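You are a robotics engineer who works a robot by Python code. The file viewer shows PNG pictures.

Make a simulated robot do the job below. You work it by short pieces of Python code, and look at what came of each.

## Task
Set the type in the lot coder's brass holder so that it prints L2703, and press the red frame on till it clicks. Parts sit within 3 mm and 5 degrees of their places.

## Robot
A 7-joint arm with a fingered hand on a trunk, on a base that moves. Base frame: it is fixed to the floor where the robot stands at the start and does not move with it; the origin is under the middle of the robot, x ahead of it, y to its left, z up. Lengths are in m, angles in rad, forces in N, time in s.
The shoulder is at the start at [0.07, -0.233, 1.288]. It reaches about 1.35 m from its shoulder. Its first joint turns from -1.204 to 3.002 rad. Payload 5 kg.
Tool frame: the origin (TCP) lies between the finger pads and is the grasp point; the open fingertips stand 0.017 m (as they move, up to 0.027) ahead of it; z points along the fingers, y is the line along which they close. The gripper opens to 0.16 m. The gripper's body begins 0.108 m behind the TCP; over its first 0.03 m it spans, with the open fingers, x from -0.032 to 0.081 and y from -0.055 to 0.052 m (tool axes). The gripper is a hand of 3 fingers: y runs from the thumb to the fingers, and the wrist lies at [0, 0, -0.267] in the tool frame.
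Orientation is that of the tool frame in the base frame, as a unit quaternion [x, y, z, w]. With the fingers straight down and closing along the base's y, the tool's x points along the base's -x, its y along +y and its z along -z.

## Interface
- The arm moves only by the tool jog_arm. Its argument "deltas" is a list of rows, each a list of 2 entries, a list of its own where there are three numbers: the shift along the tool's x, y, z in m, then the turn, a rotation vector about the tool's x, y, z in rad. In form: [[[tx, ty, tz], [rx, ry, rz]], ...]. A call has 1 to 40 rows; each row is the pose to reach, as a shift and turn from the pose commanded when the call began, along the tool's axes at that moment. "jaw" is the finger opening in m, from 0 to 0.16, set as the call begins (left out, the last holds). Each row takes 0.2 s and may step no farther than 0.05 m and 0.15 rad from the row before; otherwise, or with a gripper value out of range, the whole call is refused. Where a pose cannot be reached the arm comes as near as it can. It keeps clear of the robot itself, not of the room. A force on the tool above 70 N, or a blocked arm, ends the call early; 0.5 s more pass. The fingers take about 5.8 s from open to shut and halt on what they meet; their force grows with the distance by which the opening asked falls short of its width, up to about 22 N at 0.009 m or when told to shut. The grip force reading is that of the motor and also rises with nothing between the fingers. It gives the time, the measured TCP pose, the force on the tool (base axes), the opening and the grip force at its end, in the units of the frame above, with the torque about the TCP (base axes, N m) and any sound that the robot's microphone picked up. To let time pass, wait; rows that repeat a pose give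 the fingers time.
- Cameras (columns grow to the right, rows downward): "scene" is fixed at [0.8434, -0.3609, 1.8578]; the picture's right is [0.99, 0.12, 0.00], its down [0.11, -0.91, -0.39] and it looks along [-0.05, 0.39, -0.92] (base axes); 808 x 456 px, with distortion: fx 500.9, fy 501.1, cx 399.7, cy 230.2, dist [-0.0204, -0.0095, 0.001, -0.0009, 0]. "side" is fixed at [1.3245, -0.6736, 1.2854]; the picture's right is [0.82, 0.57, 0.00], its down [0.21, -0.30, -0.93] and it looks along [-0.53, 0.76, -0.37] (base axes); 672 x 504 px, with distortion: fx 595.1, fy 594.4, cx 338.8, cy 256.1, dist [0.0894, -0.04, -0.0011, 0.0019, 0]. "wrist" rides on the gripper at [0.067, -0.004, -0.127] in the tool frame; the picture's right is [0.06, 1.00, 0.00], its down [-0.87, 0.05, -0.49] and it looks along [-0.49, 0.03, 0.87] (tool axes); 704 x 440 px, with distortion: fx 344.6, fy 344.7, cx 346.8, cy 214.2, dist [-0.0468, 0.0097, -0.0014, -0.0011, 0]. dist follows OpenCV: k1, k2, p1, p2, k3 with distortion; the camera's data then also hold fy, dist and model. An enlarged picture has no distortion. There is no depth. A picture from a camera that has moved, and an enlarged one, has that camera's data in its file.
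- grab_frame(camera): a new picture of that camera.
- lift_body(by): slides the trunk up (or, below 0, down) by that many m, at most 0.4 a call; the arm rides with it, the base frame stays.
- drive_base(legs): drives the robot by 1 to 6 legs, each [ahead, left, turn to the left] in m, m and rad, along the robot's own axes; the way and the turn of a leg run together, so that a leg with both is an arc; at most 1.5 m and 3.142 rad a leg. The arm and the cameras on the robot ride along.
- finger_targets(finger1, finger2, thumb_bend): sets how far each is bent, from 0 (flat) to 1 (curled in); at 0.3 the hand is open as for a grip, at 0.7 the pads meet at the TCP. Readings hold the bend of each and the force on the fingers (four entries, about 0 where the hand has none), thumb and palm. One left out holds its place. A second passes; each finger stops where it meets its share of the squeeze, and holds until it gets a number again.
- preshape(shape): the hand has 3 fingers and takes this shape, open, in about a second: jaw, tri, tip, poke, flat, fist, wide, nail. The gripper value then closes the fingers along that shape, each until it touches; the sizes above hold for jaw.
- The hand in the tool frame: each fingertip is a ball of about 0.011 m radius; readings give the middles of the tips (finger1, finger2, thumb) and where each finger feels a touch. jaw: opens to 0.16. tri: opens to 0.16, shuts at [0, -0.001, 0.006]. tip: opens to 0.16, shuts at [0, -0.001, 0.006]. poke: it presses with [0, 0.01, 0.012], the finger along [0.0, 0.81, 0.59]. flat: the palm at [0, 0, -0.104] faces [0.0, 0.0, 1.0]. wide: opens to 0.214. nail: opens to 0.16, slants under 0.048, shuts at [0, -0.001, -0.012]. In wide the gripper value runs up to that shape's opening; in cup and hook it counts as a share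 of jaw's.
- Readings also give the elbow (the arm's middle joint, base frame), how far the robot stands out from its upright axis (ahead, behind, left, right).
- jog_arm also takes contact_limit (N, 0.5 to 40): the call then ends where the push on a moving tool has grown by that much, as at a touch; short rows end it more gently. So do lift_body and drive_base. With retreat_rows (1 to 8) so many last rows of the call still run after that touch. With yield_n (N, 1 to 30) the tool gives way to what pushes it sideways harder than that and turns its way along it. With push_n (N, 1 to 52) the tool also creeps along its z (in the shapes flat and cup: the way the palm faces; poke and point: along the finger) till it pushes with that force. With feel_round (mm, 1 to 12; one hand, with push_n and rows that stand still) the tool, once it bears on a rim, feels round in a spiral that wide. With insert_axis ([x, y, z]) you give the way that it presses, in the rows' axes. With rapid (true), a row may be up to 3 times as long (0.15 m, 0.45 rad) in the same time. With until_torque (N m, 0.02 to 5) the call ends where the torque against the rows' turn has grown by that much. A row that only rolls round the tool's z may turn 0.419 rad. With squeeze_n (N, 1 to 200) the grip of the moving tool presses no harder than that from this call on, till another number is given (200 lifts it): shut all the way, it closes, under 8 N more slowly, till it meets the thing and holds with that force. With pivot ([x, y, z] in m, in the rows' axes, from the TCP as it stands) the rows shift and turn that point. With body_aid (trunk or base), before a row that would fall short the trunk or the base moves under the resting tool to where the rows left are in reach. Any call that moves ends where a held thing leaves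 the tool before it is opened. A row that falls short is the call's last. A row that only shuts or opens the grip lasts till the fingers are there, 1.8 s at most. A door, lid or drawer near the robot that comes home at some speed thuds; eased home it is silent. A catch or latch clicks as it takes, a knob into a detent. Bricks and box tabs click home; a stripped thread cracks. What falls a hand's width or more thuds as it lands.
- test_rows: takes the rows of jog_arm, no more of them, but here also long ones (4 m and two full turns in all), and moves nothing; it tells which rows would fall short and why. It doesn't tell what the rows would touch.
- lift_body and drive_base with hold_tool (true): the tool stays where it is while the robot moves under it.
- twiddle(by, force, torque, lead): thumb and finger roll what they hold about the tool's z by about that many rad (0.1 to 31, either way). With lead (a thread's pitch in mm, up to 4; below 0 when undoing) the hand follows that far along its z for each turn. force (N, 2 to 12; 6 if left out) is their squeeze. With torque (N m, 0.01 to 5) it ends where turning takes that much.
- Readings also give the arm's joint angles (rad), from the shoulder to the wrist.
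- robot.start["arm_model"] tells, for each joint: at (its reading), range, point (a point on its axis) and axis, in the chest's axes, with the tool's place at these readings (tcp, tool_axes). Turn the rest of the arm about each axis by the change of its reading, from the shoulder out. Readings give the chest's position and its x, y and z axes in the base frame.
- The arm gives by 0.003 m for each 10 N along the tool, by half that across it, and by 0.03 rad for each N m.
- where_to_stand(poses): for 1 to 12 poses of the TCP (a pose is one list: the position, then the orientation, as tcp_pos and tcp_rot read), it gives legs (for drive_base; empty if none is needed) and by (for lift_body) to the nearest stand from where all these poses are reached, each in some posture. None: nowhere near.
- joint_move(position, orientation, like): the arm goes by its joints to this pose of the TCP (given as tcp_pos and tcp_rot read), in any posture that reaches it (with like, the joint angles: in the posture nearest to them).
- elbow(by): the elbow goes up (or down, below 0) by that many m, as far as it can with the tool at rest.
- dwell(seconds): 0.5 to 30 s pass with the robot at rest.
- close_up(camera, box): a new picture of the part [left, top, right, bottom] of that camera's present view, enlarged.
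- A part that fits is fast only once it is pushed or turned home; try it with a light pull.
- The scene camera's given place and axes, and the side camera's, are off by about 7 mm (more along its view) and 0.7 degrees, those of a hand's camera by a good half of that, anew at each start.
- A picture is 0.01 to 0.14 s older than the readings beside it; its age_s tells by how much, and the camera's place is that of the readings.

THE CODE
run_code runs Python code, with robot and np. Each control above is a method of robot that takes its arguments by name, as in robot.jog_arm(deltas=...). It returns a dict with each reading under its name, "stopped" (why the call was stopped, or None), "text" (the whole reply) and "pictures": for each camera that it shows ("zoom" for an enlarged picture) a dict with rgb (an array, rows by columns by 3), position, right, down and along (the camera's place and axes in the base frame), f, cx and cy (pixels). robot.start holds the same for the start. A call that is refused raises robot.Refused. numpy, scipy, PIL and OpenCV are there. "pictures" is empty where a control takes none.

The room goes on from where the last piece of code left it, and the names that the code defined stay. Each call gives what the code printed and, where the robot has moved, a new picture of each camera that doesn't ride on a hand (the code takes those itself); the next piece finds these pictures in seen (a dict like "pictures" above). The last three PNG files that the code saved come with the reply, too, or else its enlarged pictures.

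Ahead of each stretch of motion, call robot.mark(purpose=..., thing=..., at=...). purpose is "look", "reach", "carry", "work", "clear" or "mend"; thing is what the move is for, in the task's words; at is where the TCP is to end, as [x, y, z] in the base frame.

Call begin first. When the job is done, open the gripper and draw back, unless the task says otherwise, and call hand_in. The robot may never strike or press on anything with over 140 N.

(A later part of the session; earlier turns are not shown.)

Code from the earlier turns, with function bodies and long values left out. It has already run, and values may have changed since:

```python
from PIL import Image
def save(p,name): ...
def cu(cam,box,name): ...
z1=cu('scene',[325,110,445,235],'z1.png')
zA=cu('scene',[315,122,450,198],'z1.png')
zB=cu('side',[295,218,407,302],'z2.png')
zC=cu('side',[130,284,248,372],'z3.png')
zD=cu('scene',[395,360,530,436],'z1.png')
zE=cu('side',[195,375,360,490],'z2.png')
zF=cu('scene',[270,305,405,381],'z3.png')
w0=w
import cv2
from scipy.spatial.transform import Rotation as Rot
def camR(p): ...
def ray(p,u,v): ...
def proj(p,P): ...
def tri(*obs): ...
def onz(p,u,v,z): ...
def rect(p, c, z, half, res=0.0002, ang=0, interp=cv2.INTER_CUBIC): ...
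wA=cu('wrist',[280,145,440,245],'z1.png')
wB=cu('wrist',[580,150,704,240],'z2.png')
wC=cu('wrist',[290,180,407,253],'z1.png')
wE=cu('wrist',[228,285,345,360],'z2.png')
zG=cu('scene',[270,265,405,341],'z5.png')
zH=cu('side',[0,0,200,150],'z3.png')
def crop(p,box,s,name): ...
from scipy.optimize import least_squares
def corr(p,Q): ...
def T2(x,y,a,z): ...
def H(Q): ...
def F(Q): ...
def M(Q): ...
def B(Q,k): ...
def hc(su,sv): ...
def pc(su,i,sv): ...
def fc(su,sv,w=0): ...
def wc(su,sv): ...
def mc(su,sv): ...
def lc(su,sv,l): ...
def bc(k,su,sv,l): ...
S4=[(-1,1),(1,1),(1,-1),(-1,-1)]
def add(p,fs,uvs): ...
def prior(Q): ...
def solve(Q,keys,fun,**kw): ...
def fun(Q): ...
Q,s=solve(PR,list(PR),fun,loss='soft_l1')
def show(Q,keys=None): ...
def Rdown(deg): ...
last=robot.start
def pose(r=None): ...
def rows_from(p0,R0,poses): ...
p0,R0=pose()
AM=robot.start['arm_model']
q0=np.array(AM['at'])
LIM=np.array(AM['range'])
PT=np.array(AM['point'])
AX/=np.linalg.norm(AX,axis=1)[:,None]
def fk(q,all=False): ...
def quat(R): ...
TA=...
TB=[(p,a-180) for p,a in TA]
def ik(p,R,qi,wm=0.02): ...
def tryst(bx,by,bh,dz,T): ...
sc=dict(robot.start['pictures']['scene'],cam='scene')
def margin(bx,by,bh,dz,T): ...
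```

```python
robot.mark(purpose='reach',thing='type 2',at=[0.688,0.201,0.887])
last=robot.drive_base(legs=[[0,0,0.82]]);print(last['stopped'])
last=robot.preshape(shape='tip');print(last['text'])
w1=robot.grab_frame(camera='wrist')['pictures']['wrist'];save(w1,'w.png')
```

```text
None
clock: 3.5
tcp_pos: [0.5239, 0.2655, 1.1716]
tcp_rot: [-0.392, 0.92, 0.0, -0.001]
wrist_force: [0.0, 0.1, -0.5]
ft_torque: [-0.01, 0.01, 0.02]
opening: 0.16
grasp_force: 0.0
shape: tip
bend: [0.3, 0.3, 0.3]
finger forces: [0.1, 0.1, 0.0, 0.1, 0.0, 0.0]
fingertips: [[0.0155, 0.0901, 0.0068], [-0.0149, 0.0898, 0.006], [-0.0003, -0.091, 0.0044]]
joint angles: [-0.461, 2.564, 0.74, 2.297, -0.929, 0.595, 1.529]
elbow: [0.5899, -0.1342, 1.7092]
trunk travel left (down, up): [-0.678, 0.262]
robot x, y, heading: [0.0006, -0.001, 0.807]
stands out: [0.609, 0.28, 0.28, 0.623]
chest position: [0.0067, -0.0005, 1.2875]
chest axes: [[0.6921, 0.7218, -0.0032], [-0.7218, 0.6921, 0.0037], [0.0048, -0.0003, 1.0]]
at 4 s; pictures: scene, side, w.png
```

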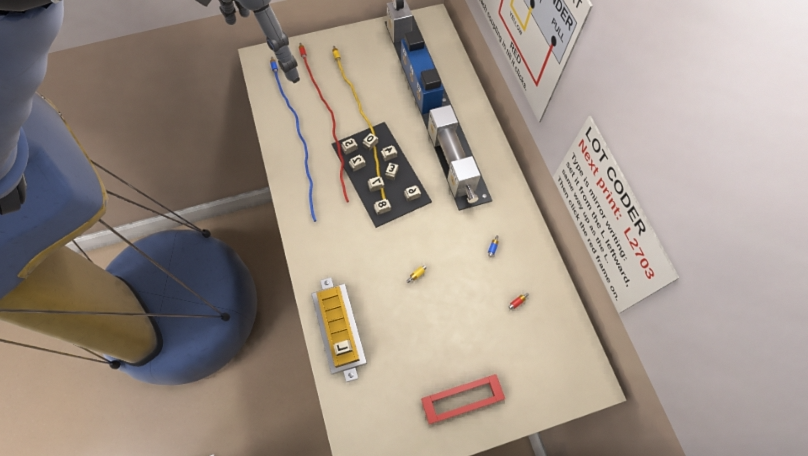

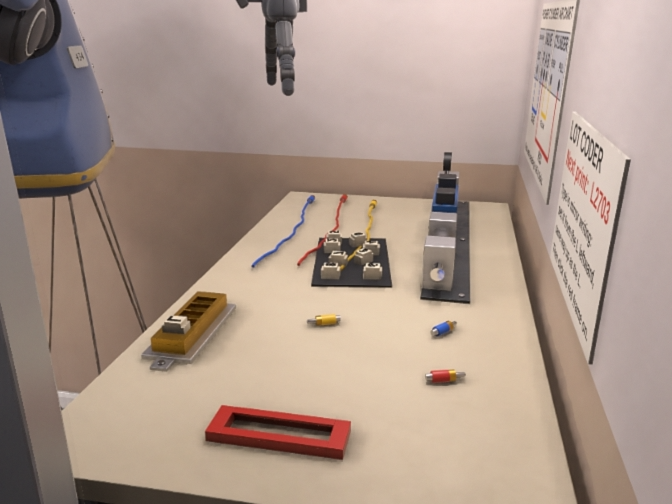

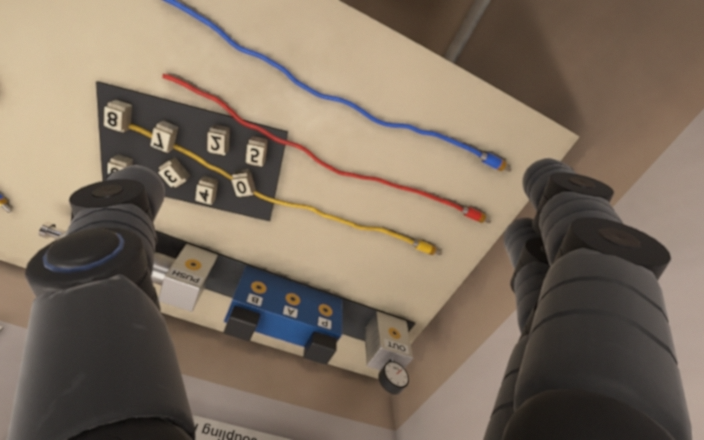

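```python
wF=cu('wrist',[135,115,285,209],'z1.png');wF.update(cam='wrist',grp='g1')
wG=cu('wrist',[75,75,315,225],'z2.png');wG.update(cam='wrist',grp='g1')
from scipy.spatial.transform import Slerp
from scipy.interpolate import PchipInterpolator
def path(way,vmax=0.035,wmax=0.12,start=None,blend=0.04,nmin=1):
    # way: list of (pos,R); corners are rounded, speed eased in and out
    p0,R0=start or pose();P=[p0]+[np.array(p,float) for p,R in way];RR=Rot.from_matrix([R0]+[R for p,R in way])
    L=[max(np.linalg.norm(P[i+1]-P[i])/vmax,(RR[i].inv()*RR[i+1]).magnitude()/wmax,1e-3) for i in range(len(way))]
    S=np.r_[0,np.cumsum(L)];sl=Slerp(S,RR);P=np.array(P)
    pos=lambda s:np.stack([np.interp(s,S,P[:,k]) for k in range(3)],-1)
    tot=S[-1];ramp=min(2.,tot);n=max(nmin,int(np.ceil(tot+ramp)))
    v=np.minimum(1,np.minimum(np.arange(n)+1,n-np.arange(n))/(ramp+1));ss=np.cumsum(v)/v.sum()*tot
    out=[]
    for s_ in ss:
        s_=min(s_,tot);h=min(blend/vmax,s_,tot-s_);g=np.clip(np.linspace(s_-h,s_+h,9),0,tot)
        out.append((pos(g).mean(0),sl(g).mean().as_matrix()))
    return out
def brief(r):
    p,R=pose(r)
    print('stop',r['stopped'],'| tcp',p,'yaw %.2f'%(np.degrees(np.arctan2(R[1,1],R[0,1]))%360),'z',R[:,2],'| F',r['wrist_force'],'T',r['ft_torque'],'| open',r['opening'],'grip',r['grasp_force'])
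    print('  tips',np.array(r['fingertips']).tolist(),'ff',r['finger forces'],'q',r['joint angles'])
def go(way,vmax=0.035,wmax=0.12,blend=0.04,nmin=1,test=False,start=None,**kw):
    global last
    st=start or pose()
    rows=rows_from(*st,path(way,vmax,wmax,st,blend,nmin))
    if test: print(len(rows),robot.test_rows(deltas=rows)['text']);return
    last=robot.jog_arm(deltas=rows,**kw);brief(last);return last
way=[((.688,.201,.955),Rdown(216.4))]
go(way,test=True)
```

```text
14 every row is in reach
fingertips at the last pose, as now bent (base frame): [[0.623, 0.137, 0.951], [0.605, 0.161, 0.951], [0.761, 0.257, 0.952]]
at 4 s; pictures: scene, side, z1.png, z2.png
```

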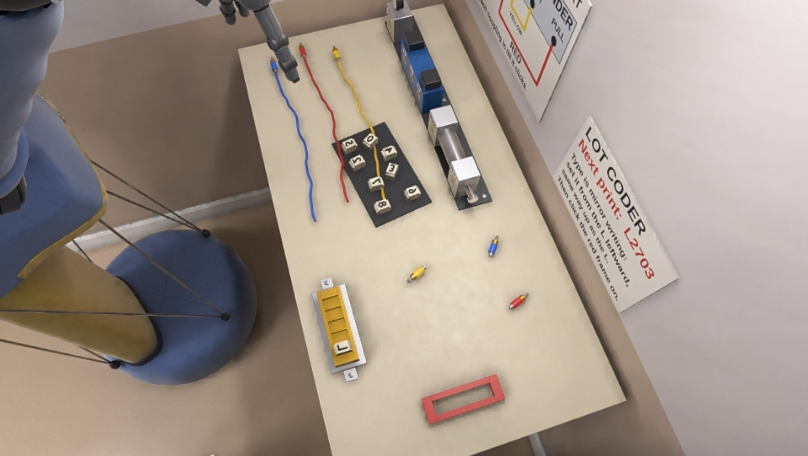

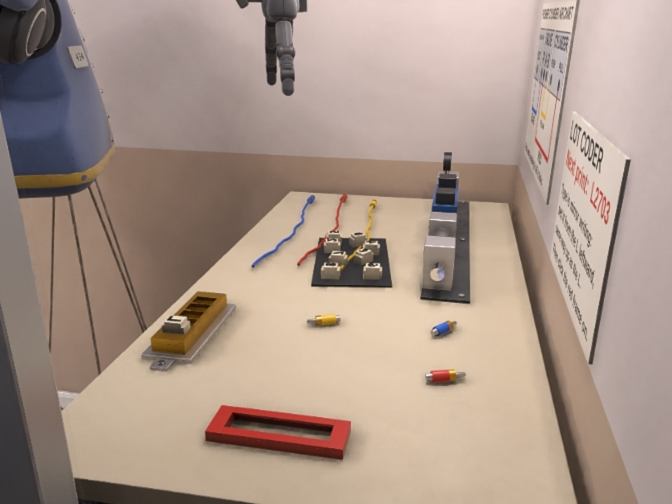

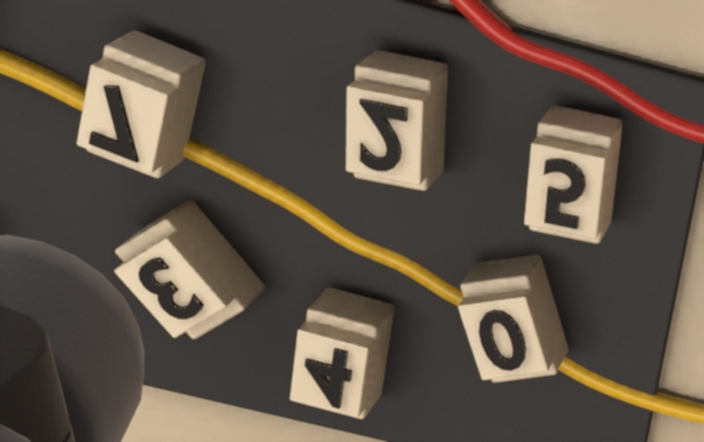

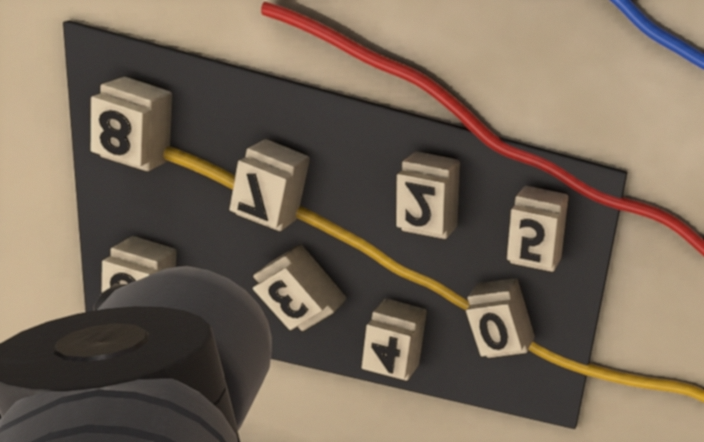

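```python
go([((.688,.201,.945),Rdown(216.4))],jaw=0.046,nmin=18)
def wrist(name='w.png'):
    w=robot.grab_frame(camera='wrist')['pictures']['wrist'];w['cam']='wrist';save(w,name);return w
def cuat(cam,P,wd,name,grp=None):
    full=robot.grab_frame(camera=cam)['pictures'][cam];full['cam']=cam
    u,v=proj(corr(full,Q),P)[0];h,w=full['rgb'].shape[:2];ht=wd*h/w
    u=np.clip(u,wd/2,w-wd/2);v=np.clip(v,ht/2,h-ht/2)
    p=cu(cam,[int(u-wd/2),int(v-ht/2),int(u+wd/2),int(v+ht/2)],name);p['cam']=cam;p['tool']=pose()
    if grp:p['grp']=grp
    return p
w2=wrist()
s2=cuat('side',(.688,.201,.94),170,'z1.png')
print(last['text'])
```

```text
stop None | tcp [0.6864 0.2012 0.9473] yaw 216.15 z [ 0.0018 -0.0009 -1.    ] | F [-0.3, 0.5, 1.3] T [0.01, -0.01, 0.02] | open 0.0442 grip 0.0
  tips [[0.0146, 0.0322, 0.0053], [-0.0152, 0.0333, 0.0056], [-0.0001, -0.0353, 0.0047]] ff [0.1, 0.0, 0.1, 0.0, 0.0, 0.0] q [-0.813, 2.323, 0.564, 2.169, -0.977, 0.187, -0.243]
clock: 8.2
tcp_pos: [0.6864, 0.2012, 0.9473]
tcp_rot: [0.892, -0.453, 0.001, 0.0]
wrist_force: [-0.3, 0.5, 1.3]
ft_torque: [0.01, -0.01, 0.02]
opening: 0.0442
grasp_force: 0.0
shape: tip
bend: [0.59, 0.59, 0.59]
finger forces: [0.1, 0.0, 0.1, 0.0, 0.0, 0.0]
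fingertips: [[0.0146, 0.0322, 0.0053], [-0.0152, 0.0333, 0.0056], [-0.0001, -0.0353, 0.0047]]
joint angles: [-0.813, 2.323, 0.564, 2.169, -0.977, 0.187, -0.243]
elbow: [0.7224, -0.1602, 1.5376]
joints allow a turn about the tool's z of: [3.316, -2.793]
trunk travel left (down, up): [-0.678, 0.262]
robot x, y, heading: [0.0006, -0.001, 0.807]
stands out: [0.706, 0.28, 0.28, 0.736]
chest position: [0.0073, -0.0008, 1.2871]
chest axes: [[0.692, 0.7219, -0.0037], [-0.7219, 0.692, 0.0046], [0.0059, -0.0006, 1.0]]
at 8 s; pictures: scene, side, w.png, z1.png
```

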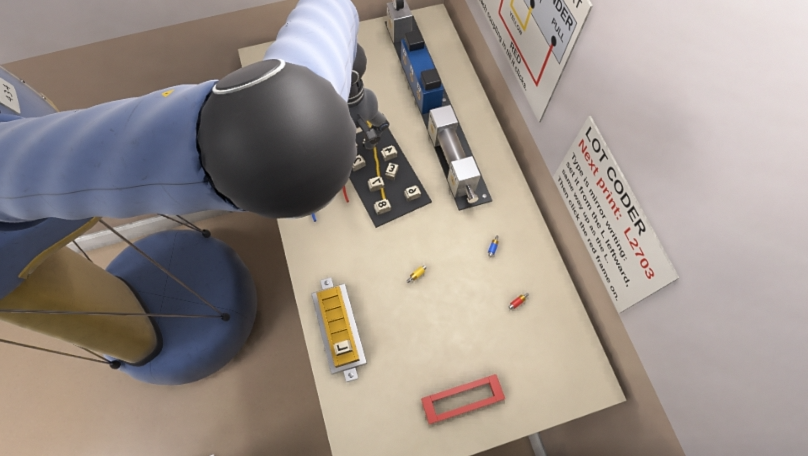

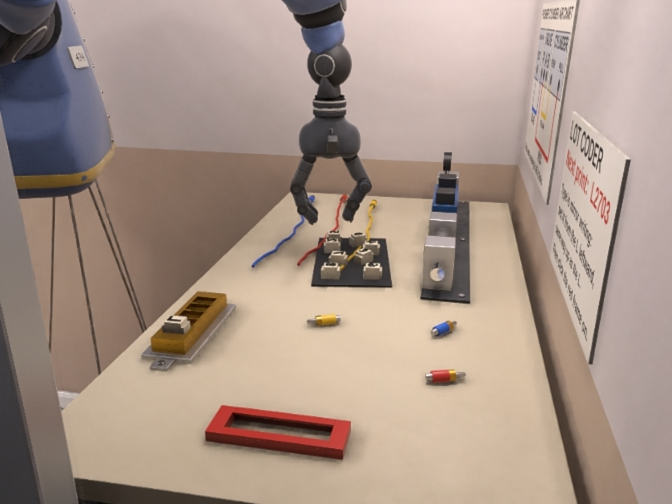

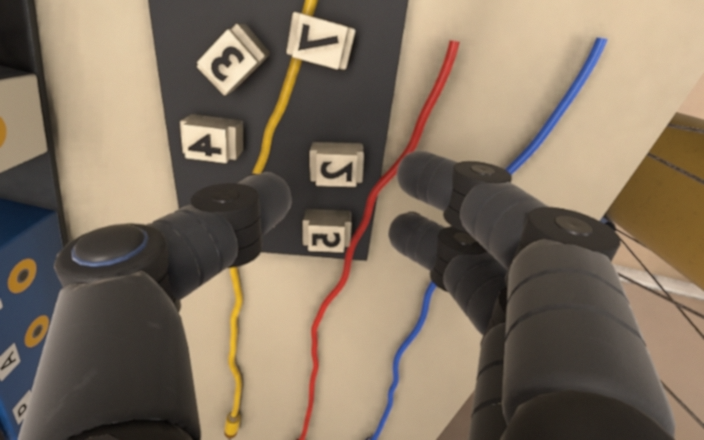

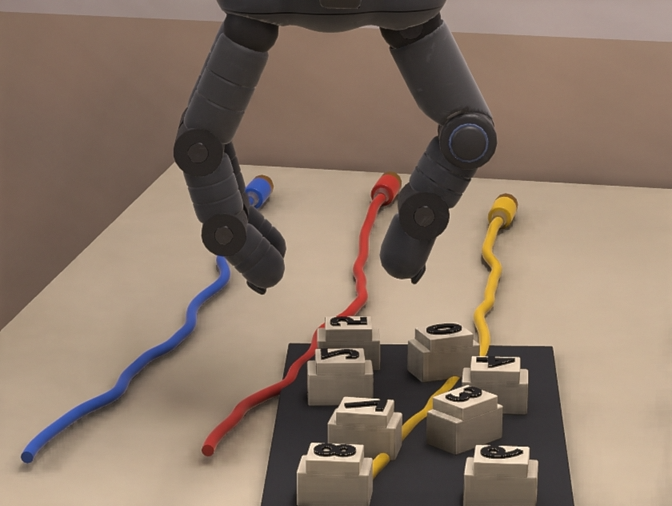

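```python
w2a=cuat('wrist',(.688,.201,.885),118,'z4.png','g2')
w2b=cuat('wrist',(.725,.195,.88),320,'z1.png','g2')
p,R=pose();w2c=cuat('wrist',p+R@[0,0,.005],240,'z2.png','g2')
tips2=np.array(last['fingertips']);pose2=pose();s2['tool']=pose2
from scipy.ndimage import map_coordinates,gaussian_filter
def blockgeom(T,Q,bottom=0):
    bu,bv,tu,b1,b2=Q['BU'],Q['BV'],Q['TU'],Q['b1'],Q['b2'];S=[]
    for s in(-1,1):
        S+=[(T(-tu,s*bv,b2),T(tu,s*bv,b2)),(T(s*tu,-bv,b2),T(s*tu,bv,b2)),(T(s*bu,-bv,b1),T(s*bu,bv,b1))]
        if bottom==0:S+=[(T(-bu,s*bv,0),T(bu,s*bv,0)),(T(s*bu,-bv,0),T(s*bu,bv,0))]
        for t in(-1,1):S+=[(T(s*bu,t*bv,bottom),T(s*bu,t*bv,b1)),(T(s*tu,t*bv,b1),T(s*tu,t*bv,b2))]
    return S,[(T,(-bu,-bv,0),(bu,bv,b1)),(T,(-tu,-bv,b1-.002),(tu,bv,b2))]
def T6(Q,k):
    R=Rot.from_euler('ZYX',[Q[k+'a'],Q[k+'p'],Q[k+'r']]).as_matrix();o=np.array([Q[k+'x'],Q[k+'y'],Q[k+'z']])
    return lambda u,v,w=0:o+R@np.array([u,v,w])
def rectsegs(T,u,v0,v1,w=0):return [(T(-u,v0,w),T(u,v0,w)),(T(-u,v1,w),T(u,v1,w)),(T(-u,v0,w),T(-u,v1,w)),(T(u,v0,w),T(u,v1,w))]
def geom(Q,o):
    if o in list('520374'):return blockgeom(B(Q,o),Q)
    if o=='L':return blockgeom(lambda u,v,w:H(Q)(u+Q['Lu'],v+Q['Lv']-2*Q['pit'],w-Q['pd']),Q,.008)
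    if o[0]=='P':return [],blockgeom(lambda u,v,w:H(Q)(u,v+(int(o[1])-2)*Q['pit'],w-Q['pd']),Q,.008)[1]
    if o[0]=='K':return blockgeom(T6(Q,o),Q)
    if o[0]=='J':return blockgeom(T6(Q,o),Q,.008)
    if o=='H':
        T=H(Q);S=rectsegs(T,Q['HU'],-Q['HV'],Q['HV'])
        for i in range(1,5):S+=rectsegs(T,Q['PU'],(i-2)*Q['pit']-Q['PV'],(i-2)*Q['pit']+Q['PV'])
        return S,[]
    if o=='M':return rectsegs(M(Q),Q['MU'],-Q['MV'],Q['MV']),[]
    if o=='F' or o[0]=='G':
        T=F(Q) if o=='F' else T6(Q,o);u,v,h=Q['FU'],Q['FV'],Q['fh']
        S=rectsegs(T,u,-v,v)+rectsegs(T,Q['WU'],-Q['WV'],Q['WV'])+rectsegs(T,u,-v,v,-h)+[(T(a*u,b*v,0),T(a*u,b*v,-h)) for a,b in S4]
        return S,[(T,(-u,-v,-h),(-Q['WU'],v,0)),(T,(Q['WU'],-v,-h),(u,v,0)),(T,(-u,-v,-h),(u,-Q['WV'],0)),(T,(-u,Q['WV'],-h),(u,v,0))]
def hidden(P,o,boxes,e=.0002):
    h=np.zeros(len(P),bool)
    for T,lo,hi in boxes:
        c=T(0,0,0);R=np.array([T(1,0,0)-c,T(0,1,0)-c,T(0,0,1)-c]).T
        a=(P-c)@R;d=(o-P)@R+1e-12;t1=(np.array(lo)+e-a)/d;t2=(np.array(hi)-e-a)/d
        tn=np.minimum(t1,t2).max(1);tf=np.maximum(t1,t2).min(1);h|=(tf>np.maximum(tn,0))
    return h
def fingerhide(P,o,p):
    h=np.zeros(len(P),bool)
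    if 'tips' not in p:return h
    t,R=p['tool'];d=o-P;d/=np.linalg.norm(d,axis=1)[:,None]
    for i,tp in enumerate(p['tips']):
        s=1 if i<2 else -1;k1=tp+[0,s*(.02 if i<2 else .012),-.026];k2=np.array([tp[0],s*(abs(tp[1])*.5+.05),-.062]);k3=np.array([tp[0],s*.04,-.115])
        for a,b,r0,r1 in((tp,k1,.0112,.014),(k1,k2,.015,.017),(k2,k3,.017,.016)):
            for f in np.linspace(0,1,7):
                c=t+R@(a+(b-a)*f);v=c-P;al=(v*d).sum(1);h|=(np.linalg.norm(v-al[:,None]*d,axis=1)<r0+(r1-r0)*f+(.0015 if i==2 else 0))&(al>-.003)
    return h
def measure(p,Q,objs,rad,step=5,thr=2.5):
    c=corr(p,Q);G={o:geom(Q,o) for o in objs};boxes=sum([g[1] for g in G.values()],[])
    if 'sm' not in p:p['sm']=gaussian_filter(p['rgb'].astype(float),(.8,.8,0))
    im=p['sm'];hh,ww=im.shape[:2];out={}
    for o,(S,_) in G.items():
        rec=[]
        for i,(a,b) in enumerate(S):
            ua,ub=proj(c,[a,b]);L=np.linalg.norm(ub-ua)
            if L<10:continue
            n=int(min(L/step,60));ts=np.linspace(.1,.9,max(n,2));P=a+ts[:,None]*(b-a);uv=proj(c,P);tg=(ub-ua)/L;nr=np.array([-tg[1],tg[0]])
            ok=~hidden(P,c['position'],boxes)&~fingerhide(P,c['position'],p)&(uv[:,0]>rad+2)&(uv[:,0]<ww-rad-3)&(uv[:,1]>rad+2)&(uv[:,1]<hh-rad-3)
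            ss=np.arange(-rad-.5,rad+.75,.25)
            for t,q in zip(ts[ok],uv[ok]):
                pts=q+ss[:,None,None]*nr+np.array([-1.5,0,1.5])[None,:,None]*tg
                pr=np.stack([map_coordinates(im[...,k],[pts[...,1],pts[...,0]],order=1).mean(1) for k in range(3)],1)
                g=np.linalg.norm(pr[4:]-pr[:-4],axis=1);s2_=ss[2:-2]
                pk=[j for j in range(1,len(g)-1) if g[j]>=g[j-1] and g[j]>g[j+1] and g[j]>thr]
                if not pk:continue
                j=max(pk,key=lambda j:g[j]**.7*np.exp(-.5*(s2_[j]/(.7*rad))**2))
                rec.append((i,t,*(q+s2_[j]*nr),*nr,min(1,g[j]/12)))
        if rec:out[o]=np.array(rec)
    return out
def edgeres(Q,MS):
    G={};r=[]
    for p,m in MS:
        c=corr(p,Q)
        for o,a in m.items():
            if o not in G:G[o]=np.array(geom(Q,o)[0])
            S=G[o][a[:,0].astype(int)];P=S[:,0]+a[:,1:2]*(S[:,1]-S[:,0])
            mm=np.linalg.norm(P.mean(0)-c['position'])/c['f']*1000
            r.append(((proj(c,P)-a[:,2:4])*a[:,4:6]).sum(1)*a[:,6]/np.hypot(.7,.15/mm))
    return np.concatenate(r)
def overlay(p,Q,objs,name,s=1.5):
    c=corr(p,Q);im=cv2.resize(p['rgb'],None,fx=s,fy=s,interpolation=cv2.INTER_CUBIC);G=[geom(Q,o) for o in objs];boxes=sum([g[1] for g in G],[])
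    for S,_ in G:
        for a,b in S:
            n=int(np.clip(np.linalg.norm(np.diff(proj(c,[a,b]),axis=0))/4,3,200));P=a+np.linspace(0,1,n)[:,None]*(b-a);ok=~hidden(P,c['position'],boxes)&~fingerhide(P,c['position'],p)
            for u,v in (proj(c,P)[ok]+.5)*s-.5:
                if 0<=u<im.shape[1] and 0<=v<im.shape[0]:cv2.circle(im,(int(u*16),int(v*16)),10,(0,255,255),-1,cv2.LINE_AA,4)
    if 'tips' in p:
        t,R=p['tool']
        for tp in p['tips']:
            P=t+R@tp;u,v=(proj(c,P)[0]+.5)*s-.5;cv2.circle(im,(int(u),int(v)),int(s*.011*c['f']/((P-c['position'])@c['along'])),(0,255,0),1,cv2.LINE_AA)
    Image.fromarray(im).save(name)
for p in (w2a,w2b,w2c,s2):p['tips']=tips2
overlay(w2b,Q,list('520374M'),'o1.png');overlay(w2c,Q,list('520374M'),'o2.png');overlay(wF,Q,list('520374M'),'o3.png')
```

```text
at 8 s; pictures: o1.png, o2.png, o3.png
```

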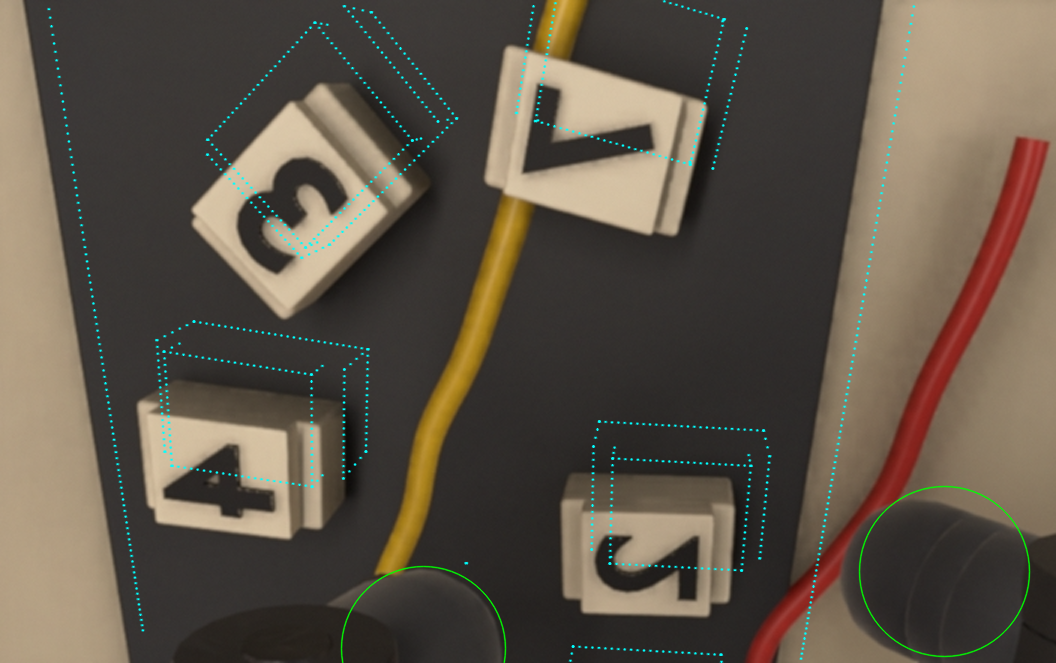

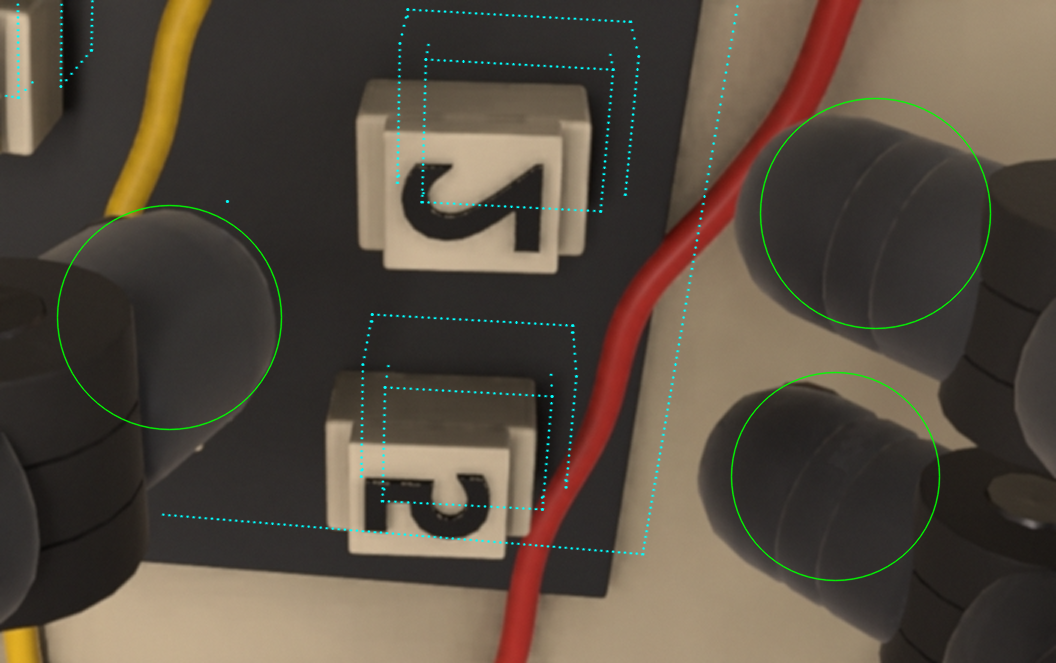

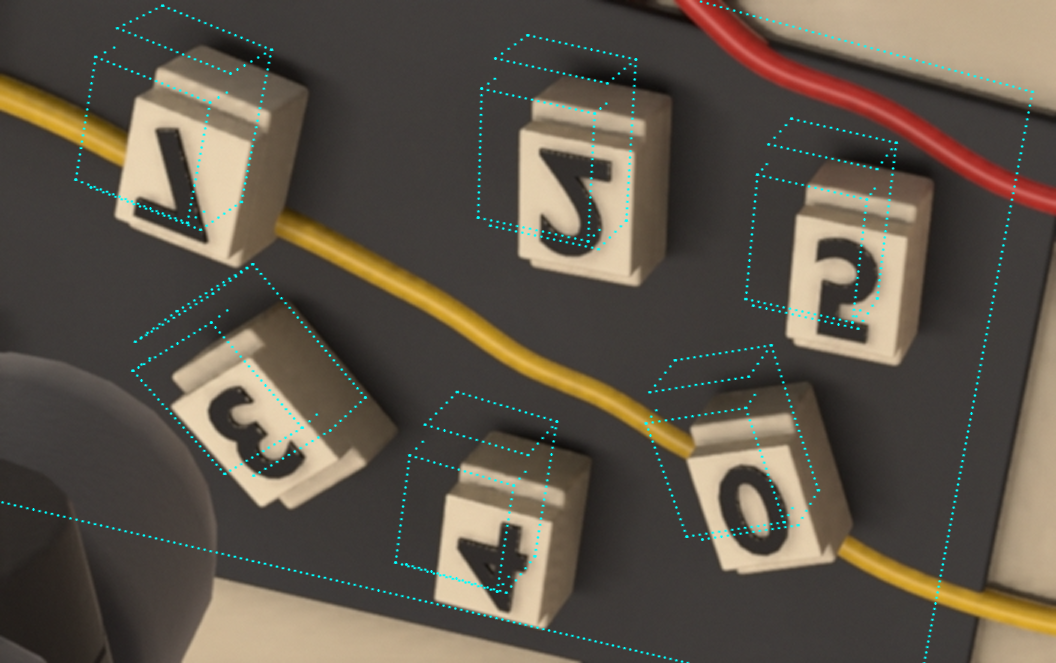

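```python
def corr(p,Q):
    c=p['cam'];d=np.array([Q[f'{c}{i}'] for i in range(6)]);g=p.get('grp')
    R0=camR(p);R=R0@Rot.from_rotvec(d[3:]).as_matrix();t=np.array(p['position'])+R0@d[:3]
    if g and f'{g}_0' in Q:
        e=np.array([Q[f'{g}_{i}'] for i in range(6)]);t=t+e[:3];R=Rot.from_rotvec(e[3:]).as_matrix()@R
    if c!='wrist' or g=='g0':
        Rz=Rot.from_euler('z',Q['oa']).as_matrix();t=Rz@t+[Q['ox'],Q['oy'],0];R=Rz@R
    q=dict(p);q['position']=t;q['right'],q['down'],q['along']=R.T;return q
def prior(Q):
    r=[]
    for c,(a,b) in {'scene':(.006,.009),'side':(.006,.009),'wrist':(.003,.005)}.items():
        r+=[Q[f'{c}{i}']/(a if i<3 else b) for i in range(6)]
    r+=[Q['Lu']/.0003,Q['Lv']/.0003,Q['ox']/.008,Q['oy']/.008,Q['oa']/.02]
    for k in Q:
        if k.startswith('g') and '_' in k: r.append(Q[k]/(.0005 if int(k[-1])<3 else .0015))
    return np.array(r)
def newgrp(g):
    for i in range(6):Q[f'{g}_{i}']=0.
Q.update(ox=0,oy=0,oa=0.015)
for g in('g0','g1','g2'):newgrp(g)
d15=lambda L:[None if x is None else (x[0]/1.5,x[1]/1.5) for x in L]
add(w2b,[bc('2',*s,2) for s in S4],d15([(710,617),(581,613),(582,511),(713,515)]))
add(w2b,[bc('7',*s,2) for s in S4],d15([(654,235),(503,194),(529,46),(684,95)]))
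add(w2b,[bc('4',*s,2) for s in S4],d15([(291,540),(155,522),(148,414),(289,431)]))
add(w2b,[bc('3',*s,2) for s in S4],d15([(192,211),(294,100),(388,210),(284,317)]))
add(w2c,[bc('5',*s,2) for s in S4],d15([(505,559),(348,553),(349,443),(510,449)]))
add(w2c,[mc(-1,1)],d15([(607,597)]))
add(wF,[bc('2',*s,2) for s in S4],d15([(639,144),(631,278),(518,259),(521,126)]))
add(wF,[bc('7',*s,2) for s in S4],d15([(252,137),(227,262),(114,218),(137,95)]))
add(wF,[bc('0',*s,2) for s in S4],d15([(794,444),(825,560),(721,571),(687,455)]))
add(wG,[mc(-1,1),mc(1,1),mc(-1,-1)],[(627,174),(576,428),(64,23)])
Q,s=solve(Q,list(Q),fun,loss='soft_l1');show(Q,[k for k in Q if '_' not in k]);r=fun(Q);print(np.sqrt(np.mean(r**2)),np.abs(r).max())
BL=list('520374M')
VIEWS=[(zA,BL),(z1,['M']),(zB,BL),(wB,list('50M')),(wF,BL),(w2a,BL),(w2b,BL),(w2c,BL),(zF,['H','L']),(zG,['H','L']),(zC,['H','L']),(wA,['H','L']),(wC,['H','L']),(zD,['F']),(zE,['F']),(wE,['F'])]
import time
def refine(Q,views,keys,rads=(5,3),extra=None,wt=.4):
    for rad in rads:
        MS=[(p,measure(p,Q,o,rad)) for p,o in views]
        def f(q):
            r=edgeres(q,MS);r=np.sign(r)*np.sqrt(np.log1p(r*r))
            return np.concatenate([r*wt,prior(q)]+([extra(q)] if extra else []))
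        Q,s=solve(Q,keys,f,max_nfev=8)
    r=edgeres(Q,MS);print('n',len(r),'med',np.median(np.abs(r)).round(2),'rms',np.sqrt(np.mean(r*r)).round(2))
    sd=dict(zip(keys,np.sqrt(np.diag(np.linalg.pinv(s.jac.T@s.jac)))))
    return Q,sd
t=time.time();Q1,sd=refine(Q,VIEWS,list(Q));print(time.time()-t)
show(Q1);show(sd,[k for k in Q if '_' not in k])
overlay(w2b,Q1,BL,'o1.png');overlay(s2,Q1,BL,'o2.png');overlay(zC,Q1,['H','L'],'o3.png')
```

```text
{'hx': 705.88, 'hy': -162.67, 'hz': 885.48, 'ha': 24.24, 'HU': 23.72, 'HV': 75.56, 'PU': 16.19, 'PV': 10.46, 'pit': 23.8, 'pd': 7.15, 'BU': 15.72, 'BV': 9.88, 'TU': 12.07, 'b1': 16.82, 'b2': 23.26, 'mz': 861.56, 'fx': 963.36, 'fy': -267.57, 'fz': 870.24, 'fa': -65.74, 'FU': 23.59, 'FV': 75.59, 'WU': 12.88, 'WV': 58.37, 'fh': 13.05, 'Lu': 0.03, 'Lv': 0.02, 'mx': 739.43, 'my': 200.93, 'ma': 34.0, 'MU': 69.44, 'MV': 119.33, 'x5': 660.22, 'y5': 252.31, 'a5': 36.49, 'x2': 685.25, 'y2': 210.47, 'a2': 37.38, 'x0': 706.57, 'y0': 271.1, 'a0': 57.97, 'x3': 766.01, 'y3': 199.95, 'a3': -101.31, 'x7': 734.96, 'y7': 162.09, 'a7': 25.36, 'x4': 753.37, 'y4': 245.41, 'a4': 31.27, 'scene0': 3.95, 'scene1': 5.03, 'scene2': -3.42, 'scene3': 6.84, 'scene4': 6.56, 'scene5': -1.25, 'side0': 2.64, 'side1': 2.57, 'side2': -1.42, 'side3': 0.82, 'side4': -6.16, 'side5': -5.98, 'wrist0': 1.32, 'wrist1': -1.92, 'wrist2': -1.11, 'wrist3': 2.6, 'wrist4': 2.89, 'wrist5': 4.69, 'ox': -1.29, 'oy': 0.56, 'oa': 3.44}
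0.710999215405021 4.847142036023115
n 8043 med 0.29 rms 0.66
7.486173152923584
{'hx': 705.74, 'hy': -164.4, 'hz': 884.84, 'ha': 24.17, 'HU': 23.9, 'HV': 75.95, 'PU': 16.45, 'PV': 10.76, 'pit': 23.77, 'pd': 6.34, 'BU': 15.98, 'BV': 9.98, 'TU': 11.94, 'b1': 16.13, 'b2': 22.34, 'mz': 861.44, 'fx': 963.7, 'fy': -269.92, 'fz': 869.43, 'fa': -65.86, 'FU': 23.95, 'FV': 75.89, 'WU': 13.04, 'WV': 58.66, 'fh': 13.05, 'Lu': 0.02, 'Lv': -0.17, 'mx': 740.32, 'my': 199.38, 'ma': 33.95, 'MU': 69.7, 'MV': 120.56, 'x5': 660.4, 'y5': 252.12, 'a5': 37.1, 'x2': 685.65, 'y2': 210.07, 'a2': 37.78, 'x0': 706.93, 'y0': 270.8, 'a0': 57.7, 'x3': 766.68, 'y3': 199.28, 'a3': -100.92, 'x7': 735.49, 'y7': 161.61, 'a7': 25.11, 'x4': 754.27, 'y4': 245.29, 'a4': 31.81, 'scene0': 2.37, 'scene1': 5.29, 'scene2': -5.21, 'scene3': 7.81, 'scene4': 8.48, 'scene5': -2.04, 'side0': 3.79, 'side1': 3.61, 'side2': -2.76, 'side3': 1.63, 'side4': -6.34, 'side5': -6.16, 'wrist0': 1.69, 'wrist1': -2.92, 'wrist2': -1.51, 'wrist3': 1.57, 'wrist4': 2.83, 'wrist5': 3.96, 'ox': -1.22, 'oy': -0.46, 'oa': 1.61, 'g0_0': -0.06, 'g0_1': 0.05, 'g0_2': 0.14, 'g0_3': 0.69, 'g0_4': -0.16, 'g0_5': -0.17, 'g1_0': -0.02, 'g1_1': -0.0, 'g1_2': -0.53, 'g1_3': -0.03, 'g1_4': 0.4, 'g1_5': 0.01, 'g2_0': 0.03, 'g2_1': 0.0, 'g2_2': 0.38, 'g2_3': 0.31, 'g2_4': -0.48, 'g2_5': -0.03}
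{'hx': 1.9, 'hy': 1.55, 'hz': 2.74, 'ha': 0.21, 'HU': 0.07, 'HV': 0.21, 'PU': 0.06, 'PV': 0.04, 'pit': 0.07, 'pd': 0.12, 'BU': 0.05, 'BV': 0.03, 'TU': 0.04, 'b1': 0.1, 'b2': 0.09, 'mz': 2.76, 'fx': 2.41, 'fy': 2.13, 'fz': 2.76, 'fa': 0.21, 'FU': 0.08, 'FV': 0.22, 'WU': 0.05, 'WV': 0.19, 'fh': 0.11, 'Lu': 0.07, 'Lv': 0.08, 'mx': 0.9, 'my': 0.88, 'ma': 0.21, 'MU': 0.2, 'MV': 0.33, 'x5': 0.76, 'y5': 0.75, 'a5': 0.34, 'x2': 0.83, 'y2': 0.81, 'a2': 0.27, 'x0': 0.78, 'y0': 0.77, 'a0': 0.36, 'x3': 0.92, 'y3': 0.92, 'a3': 0.36, 'x7': 0.96, 'y7': 0.92, 'a7': 0.36, 'x4': 0.85, 'y4': 0.85, 'a4': 0.37, 'scene0': 1.98, 'scene1': 1.79, 'scene2': 2.76, 'scene3': 1.28, 'scene4': 2.12, 'scene5': 3.16, 'side0': 2.77, 'side1': 2.54, 'side2': 2.42, 'side3': 0.61, 'side4': 3.15, 'side5': 1.44, 'wrist0': 1.0, 'wrist1': 1.51, 'wrist2': 2.17, 'wrist3': 1.15, 'wrist4': 1.92, 'wrist5': 3.0, 'ox': 2.24, 'oy': 2.28, 'oa': 1.98}
at 8 s; pictures: o1.png, o2.png, o3.png
```

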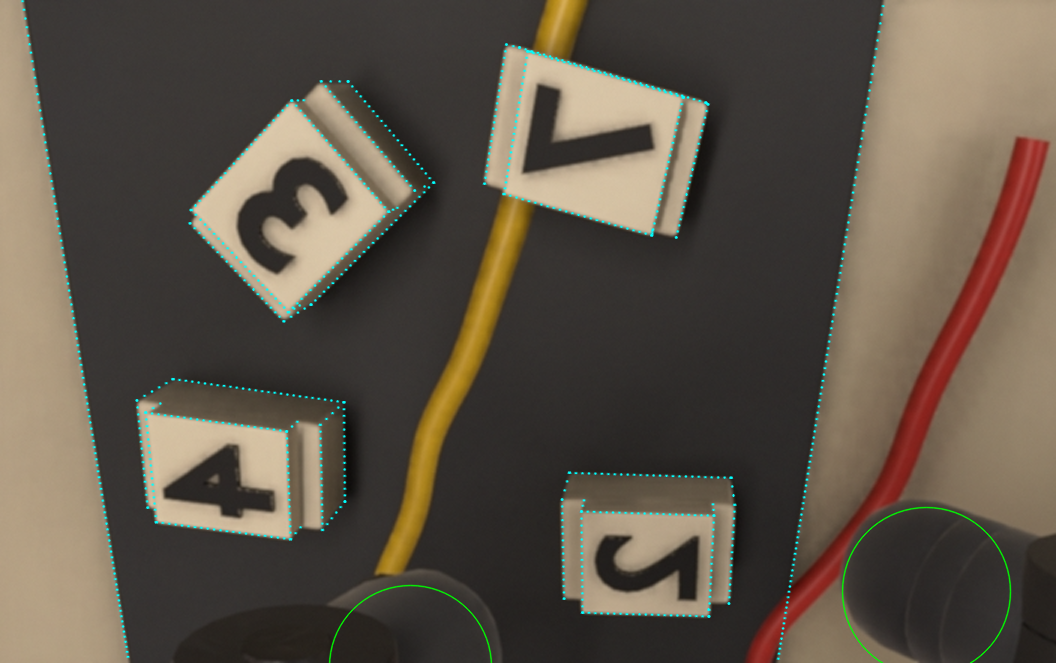

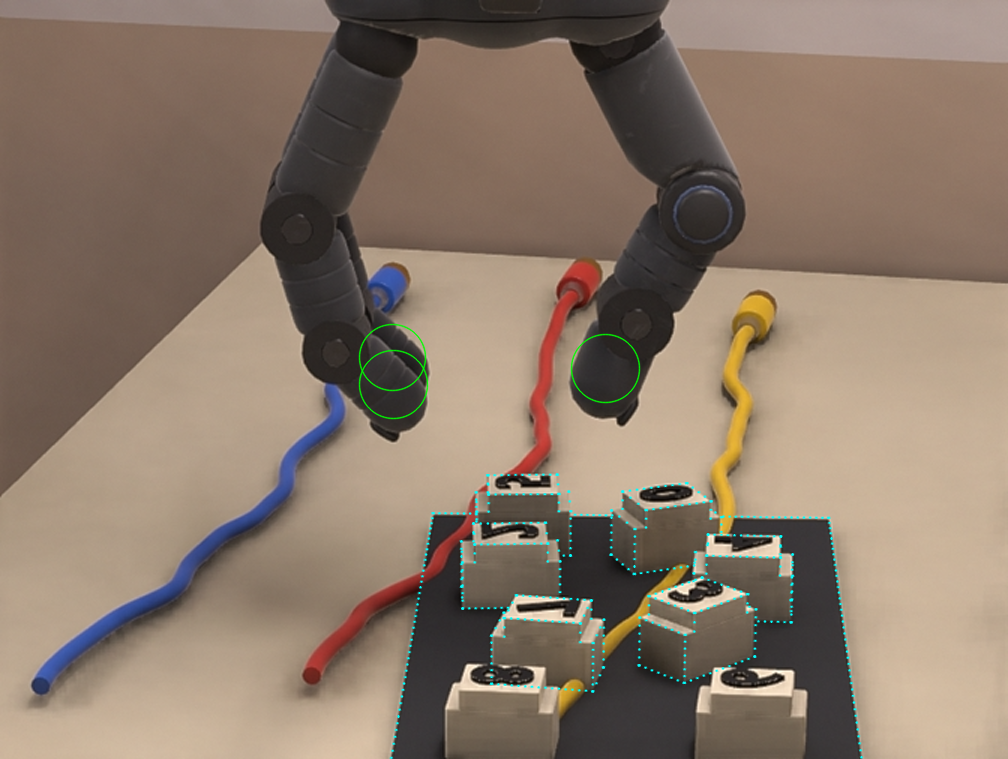

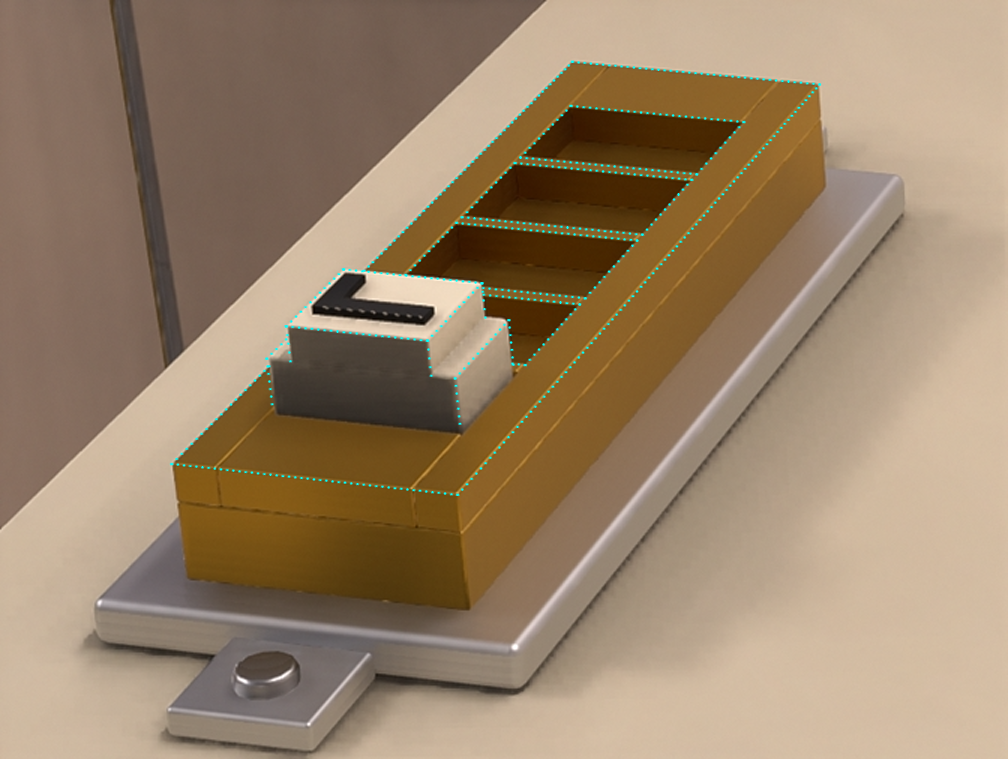

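```python
Q=Q1
p,R=pose()
s2b=cuat('side',p+[0,0,-.025],112,'z1.png');s2b['tips']=tips2
overlay(s2b,Q,BL,'o1.png',2);overlay(w2c,Q,BL,'o2.png',1.5)
zH['tips']=np.array([[0.015,0.091,0.006],[-0.015,0.091,0.006],[0,-0.092,0.005]]);zH['tool']=pose(robot.start)
overlay(zH,dict(Q,ox=0,oy=0,oa=0),[],'o3.png',1.5)
```

```text
at 8 s; pictures: o1.png, o2.png, o3.png
```

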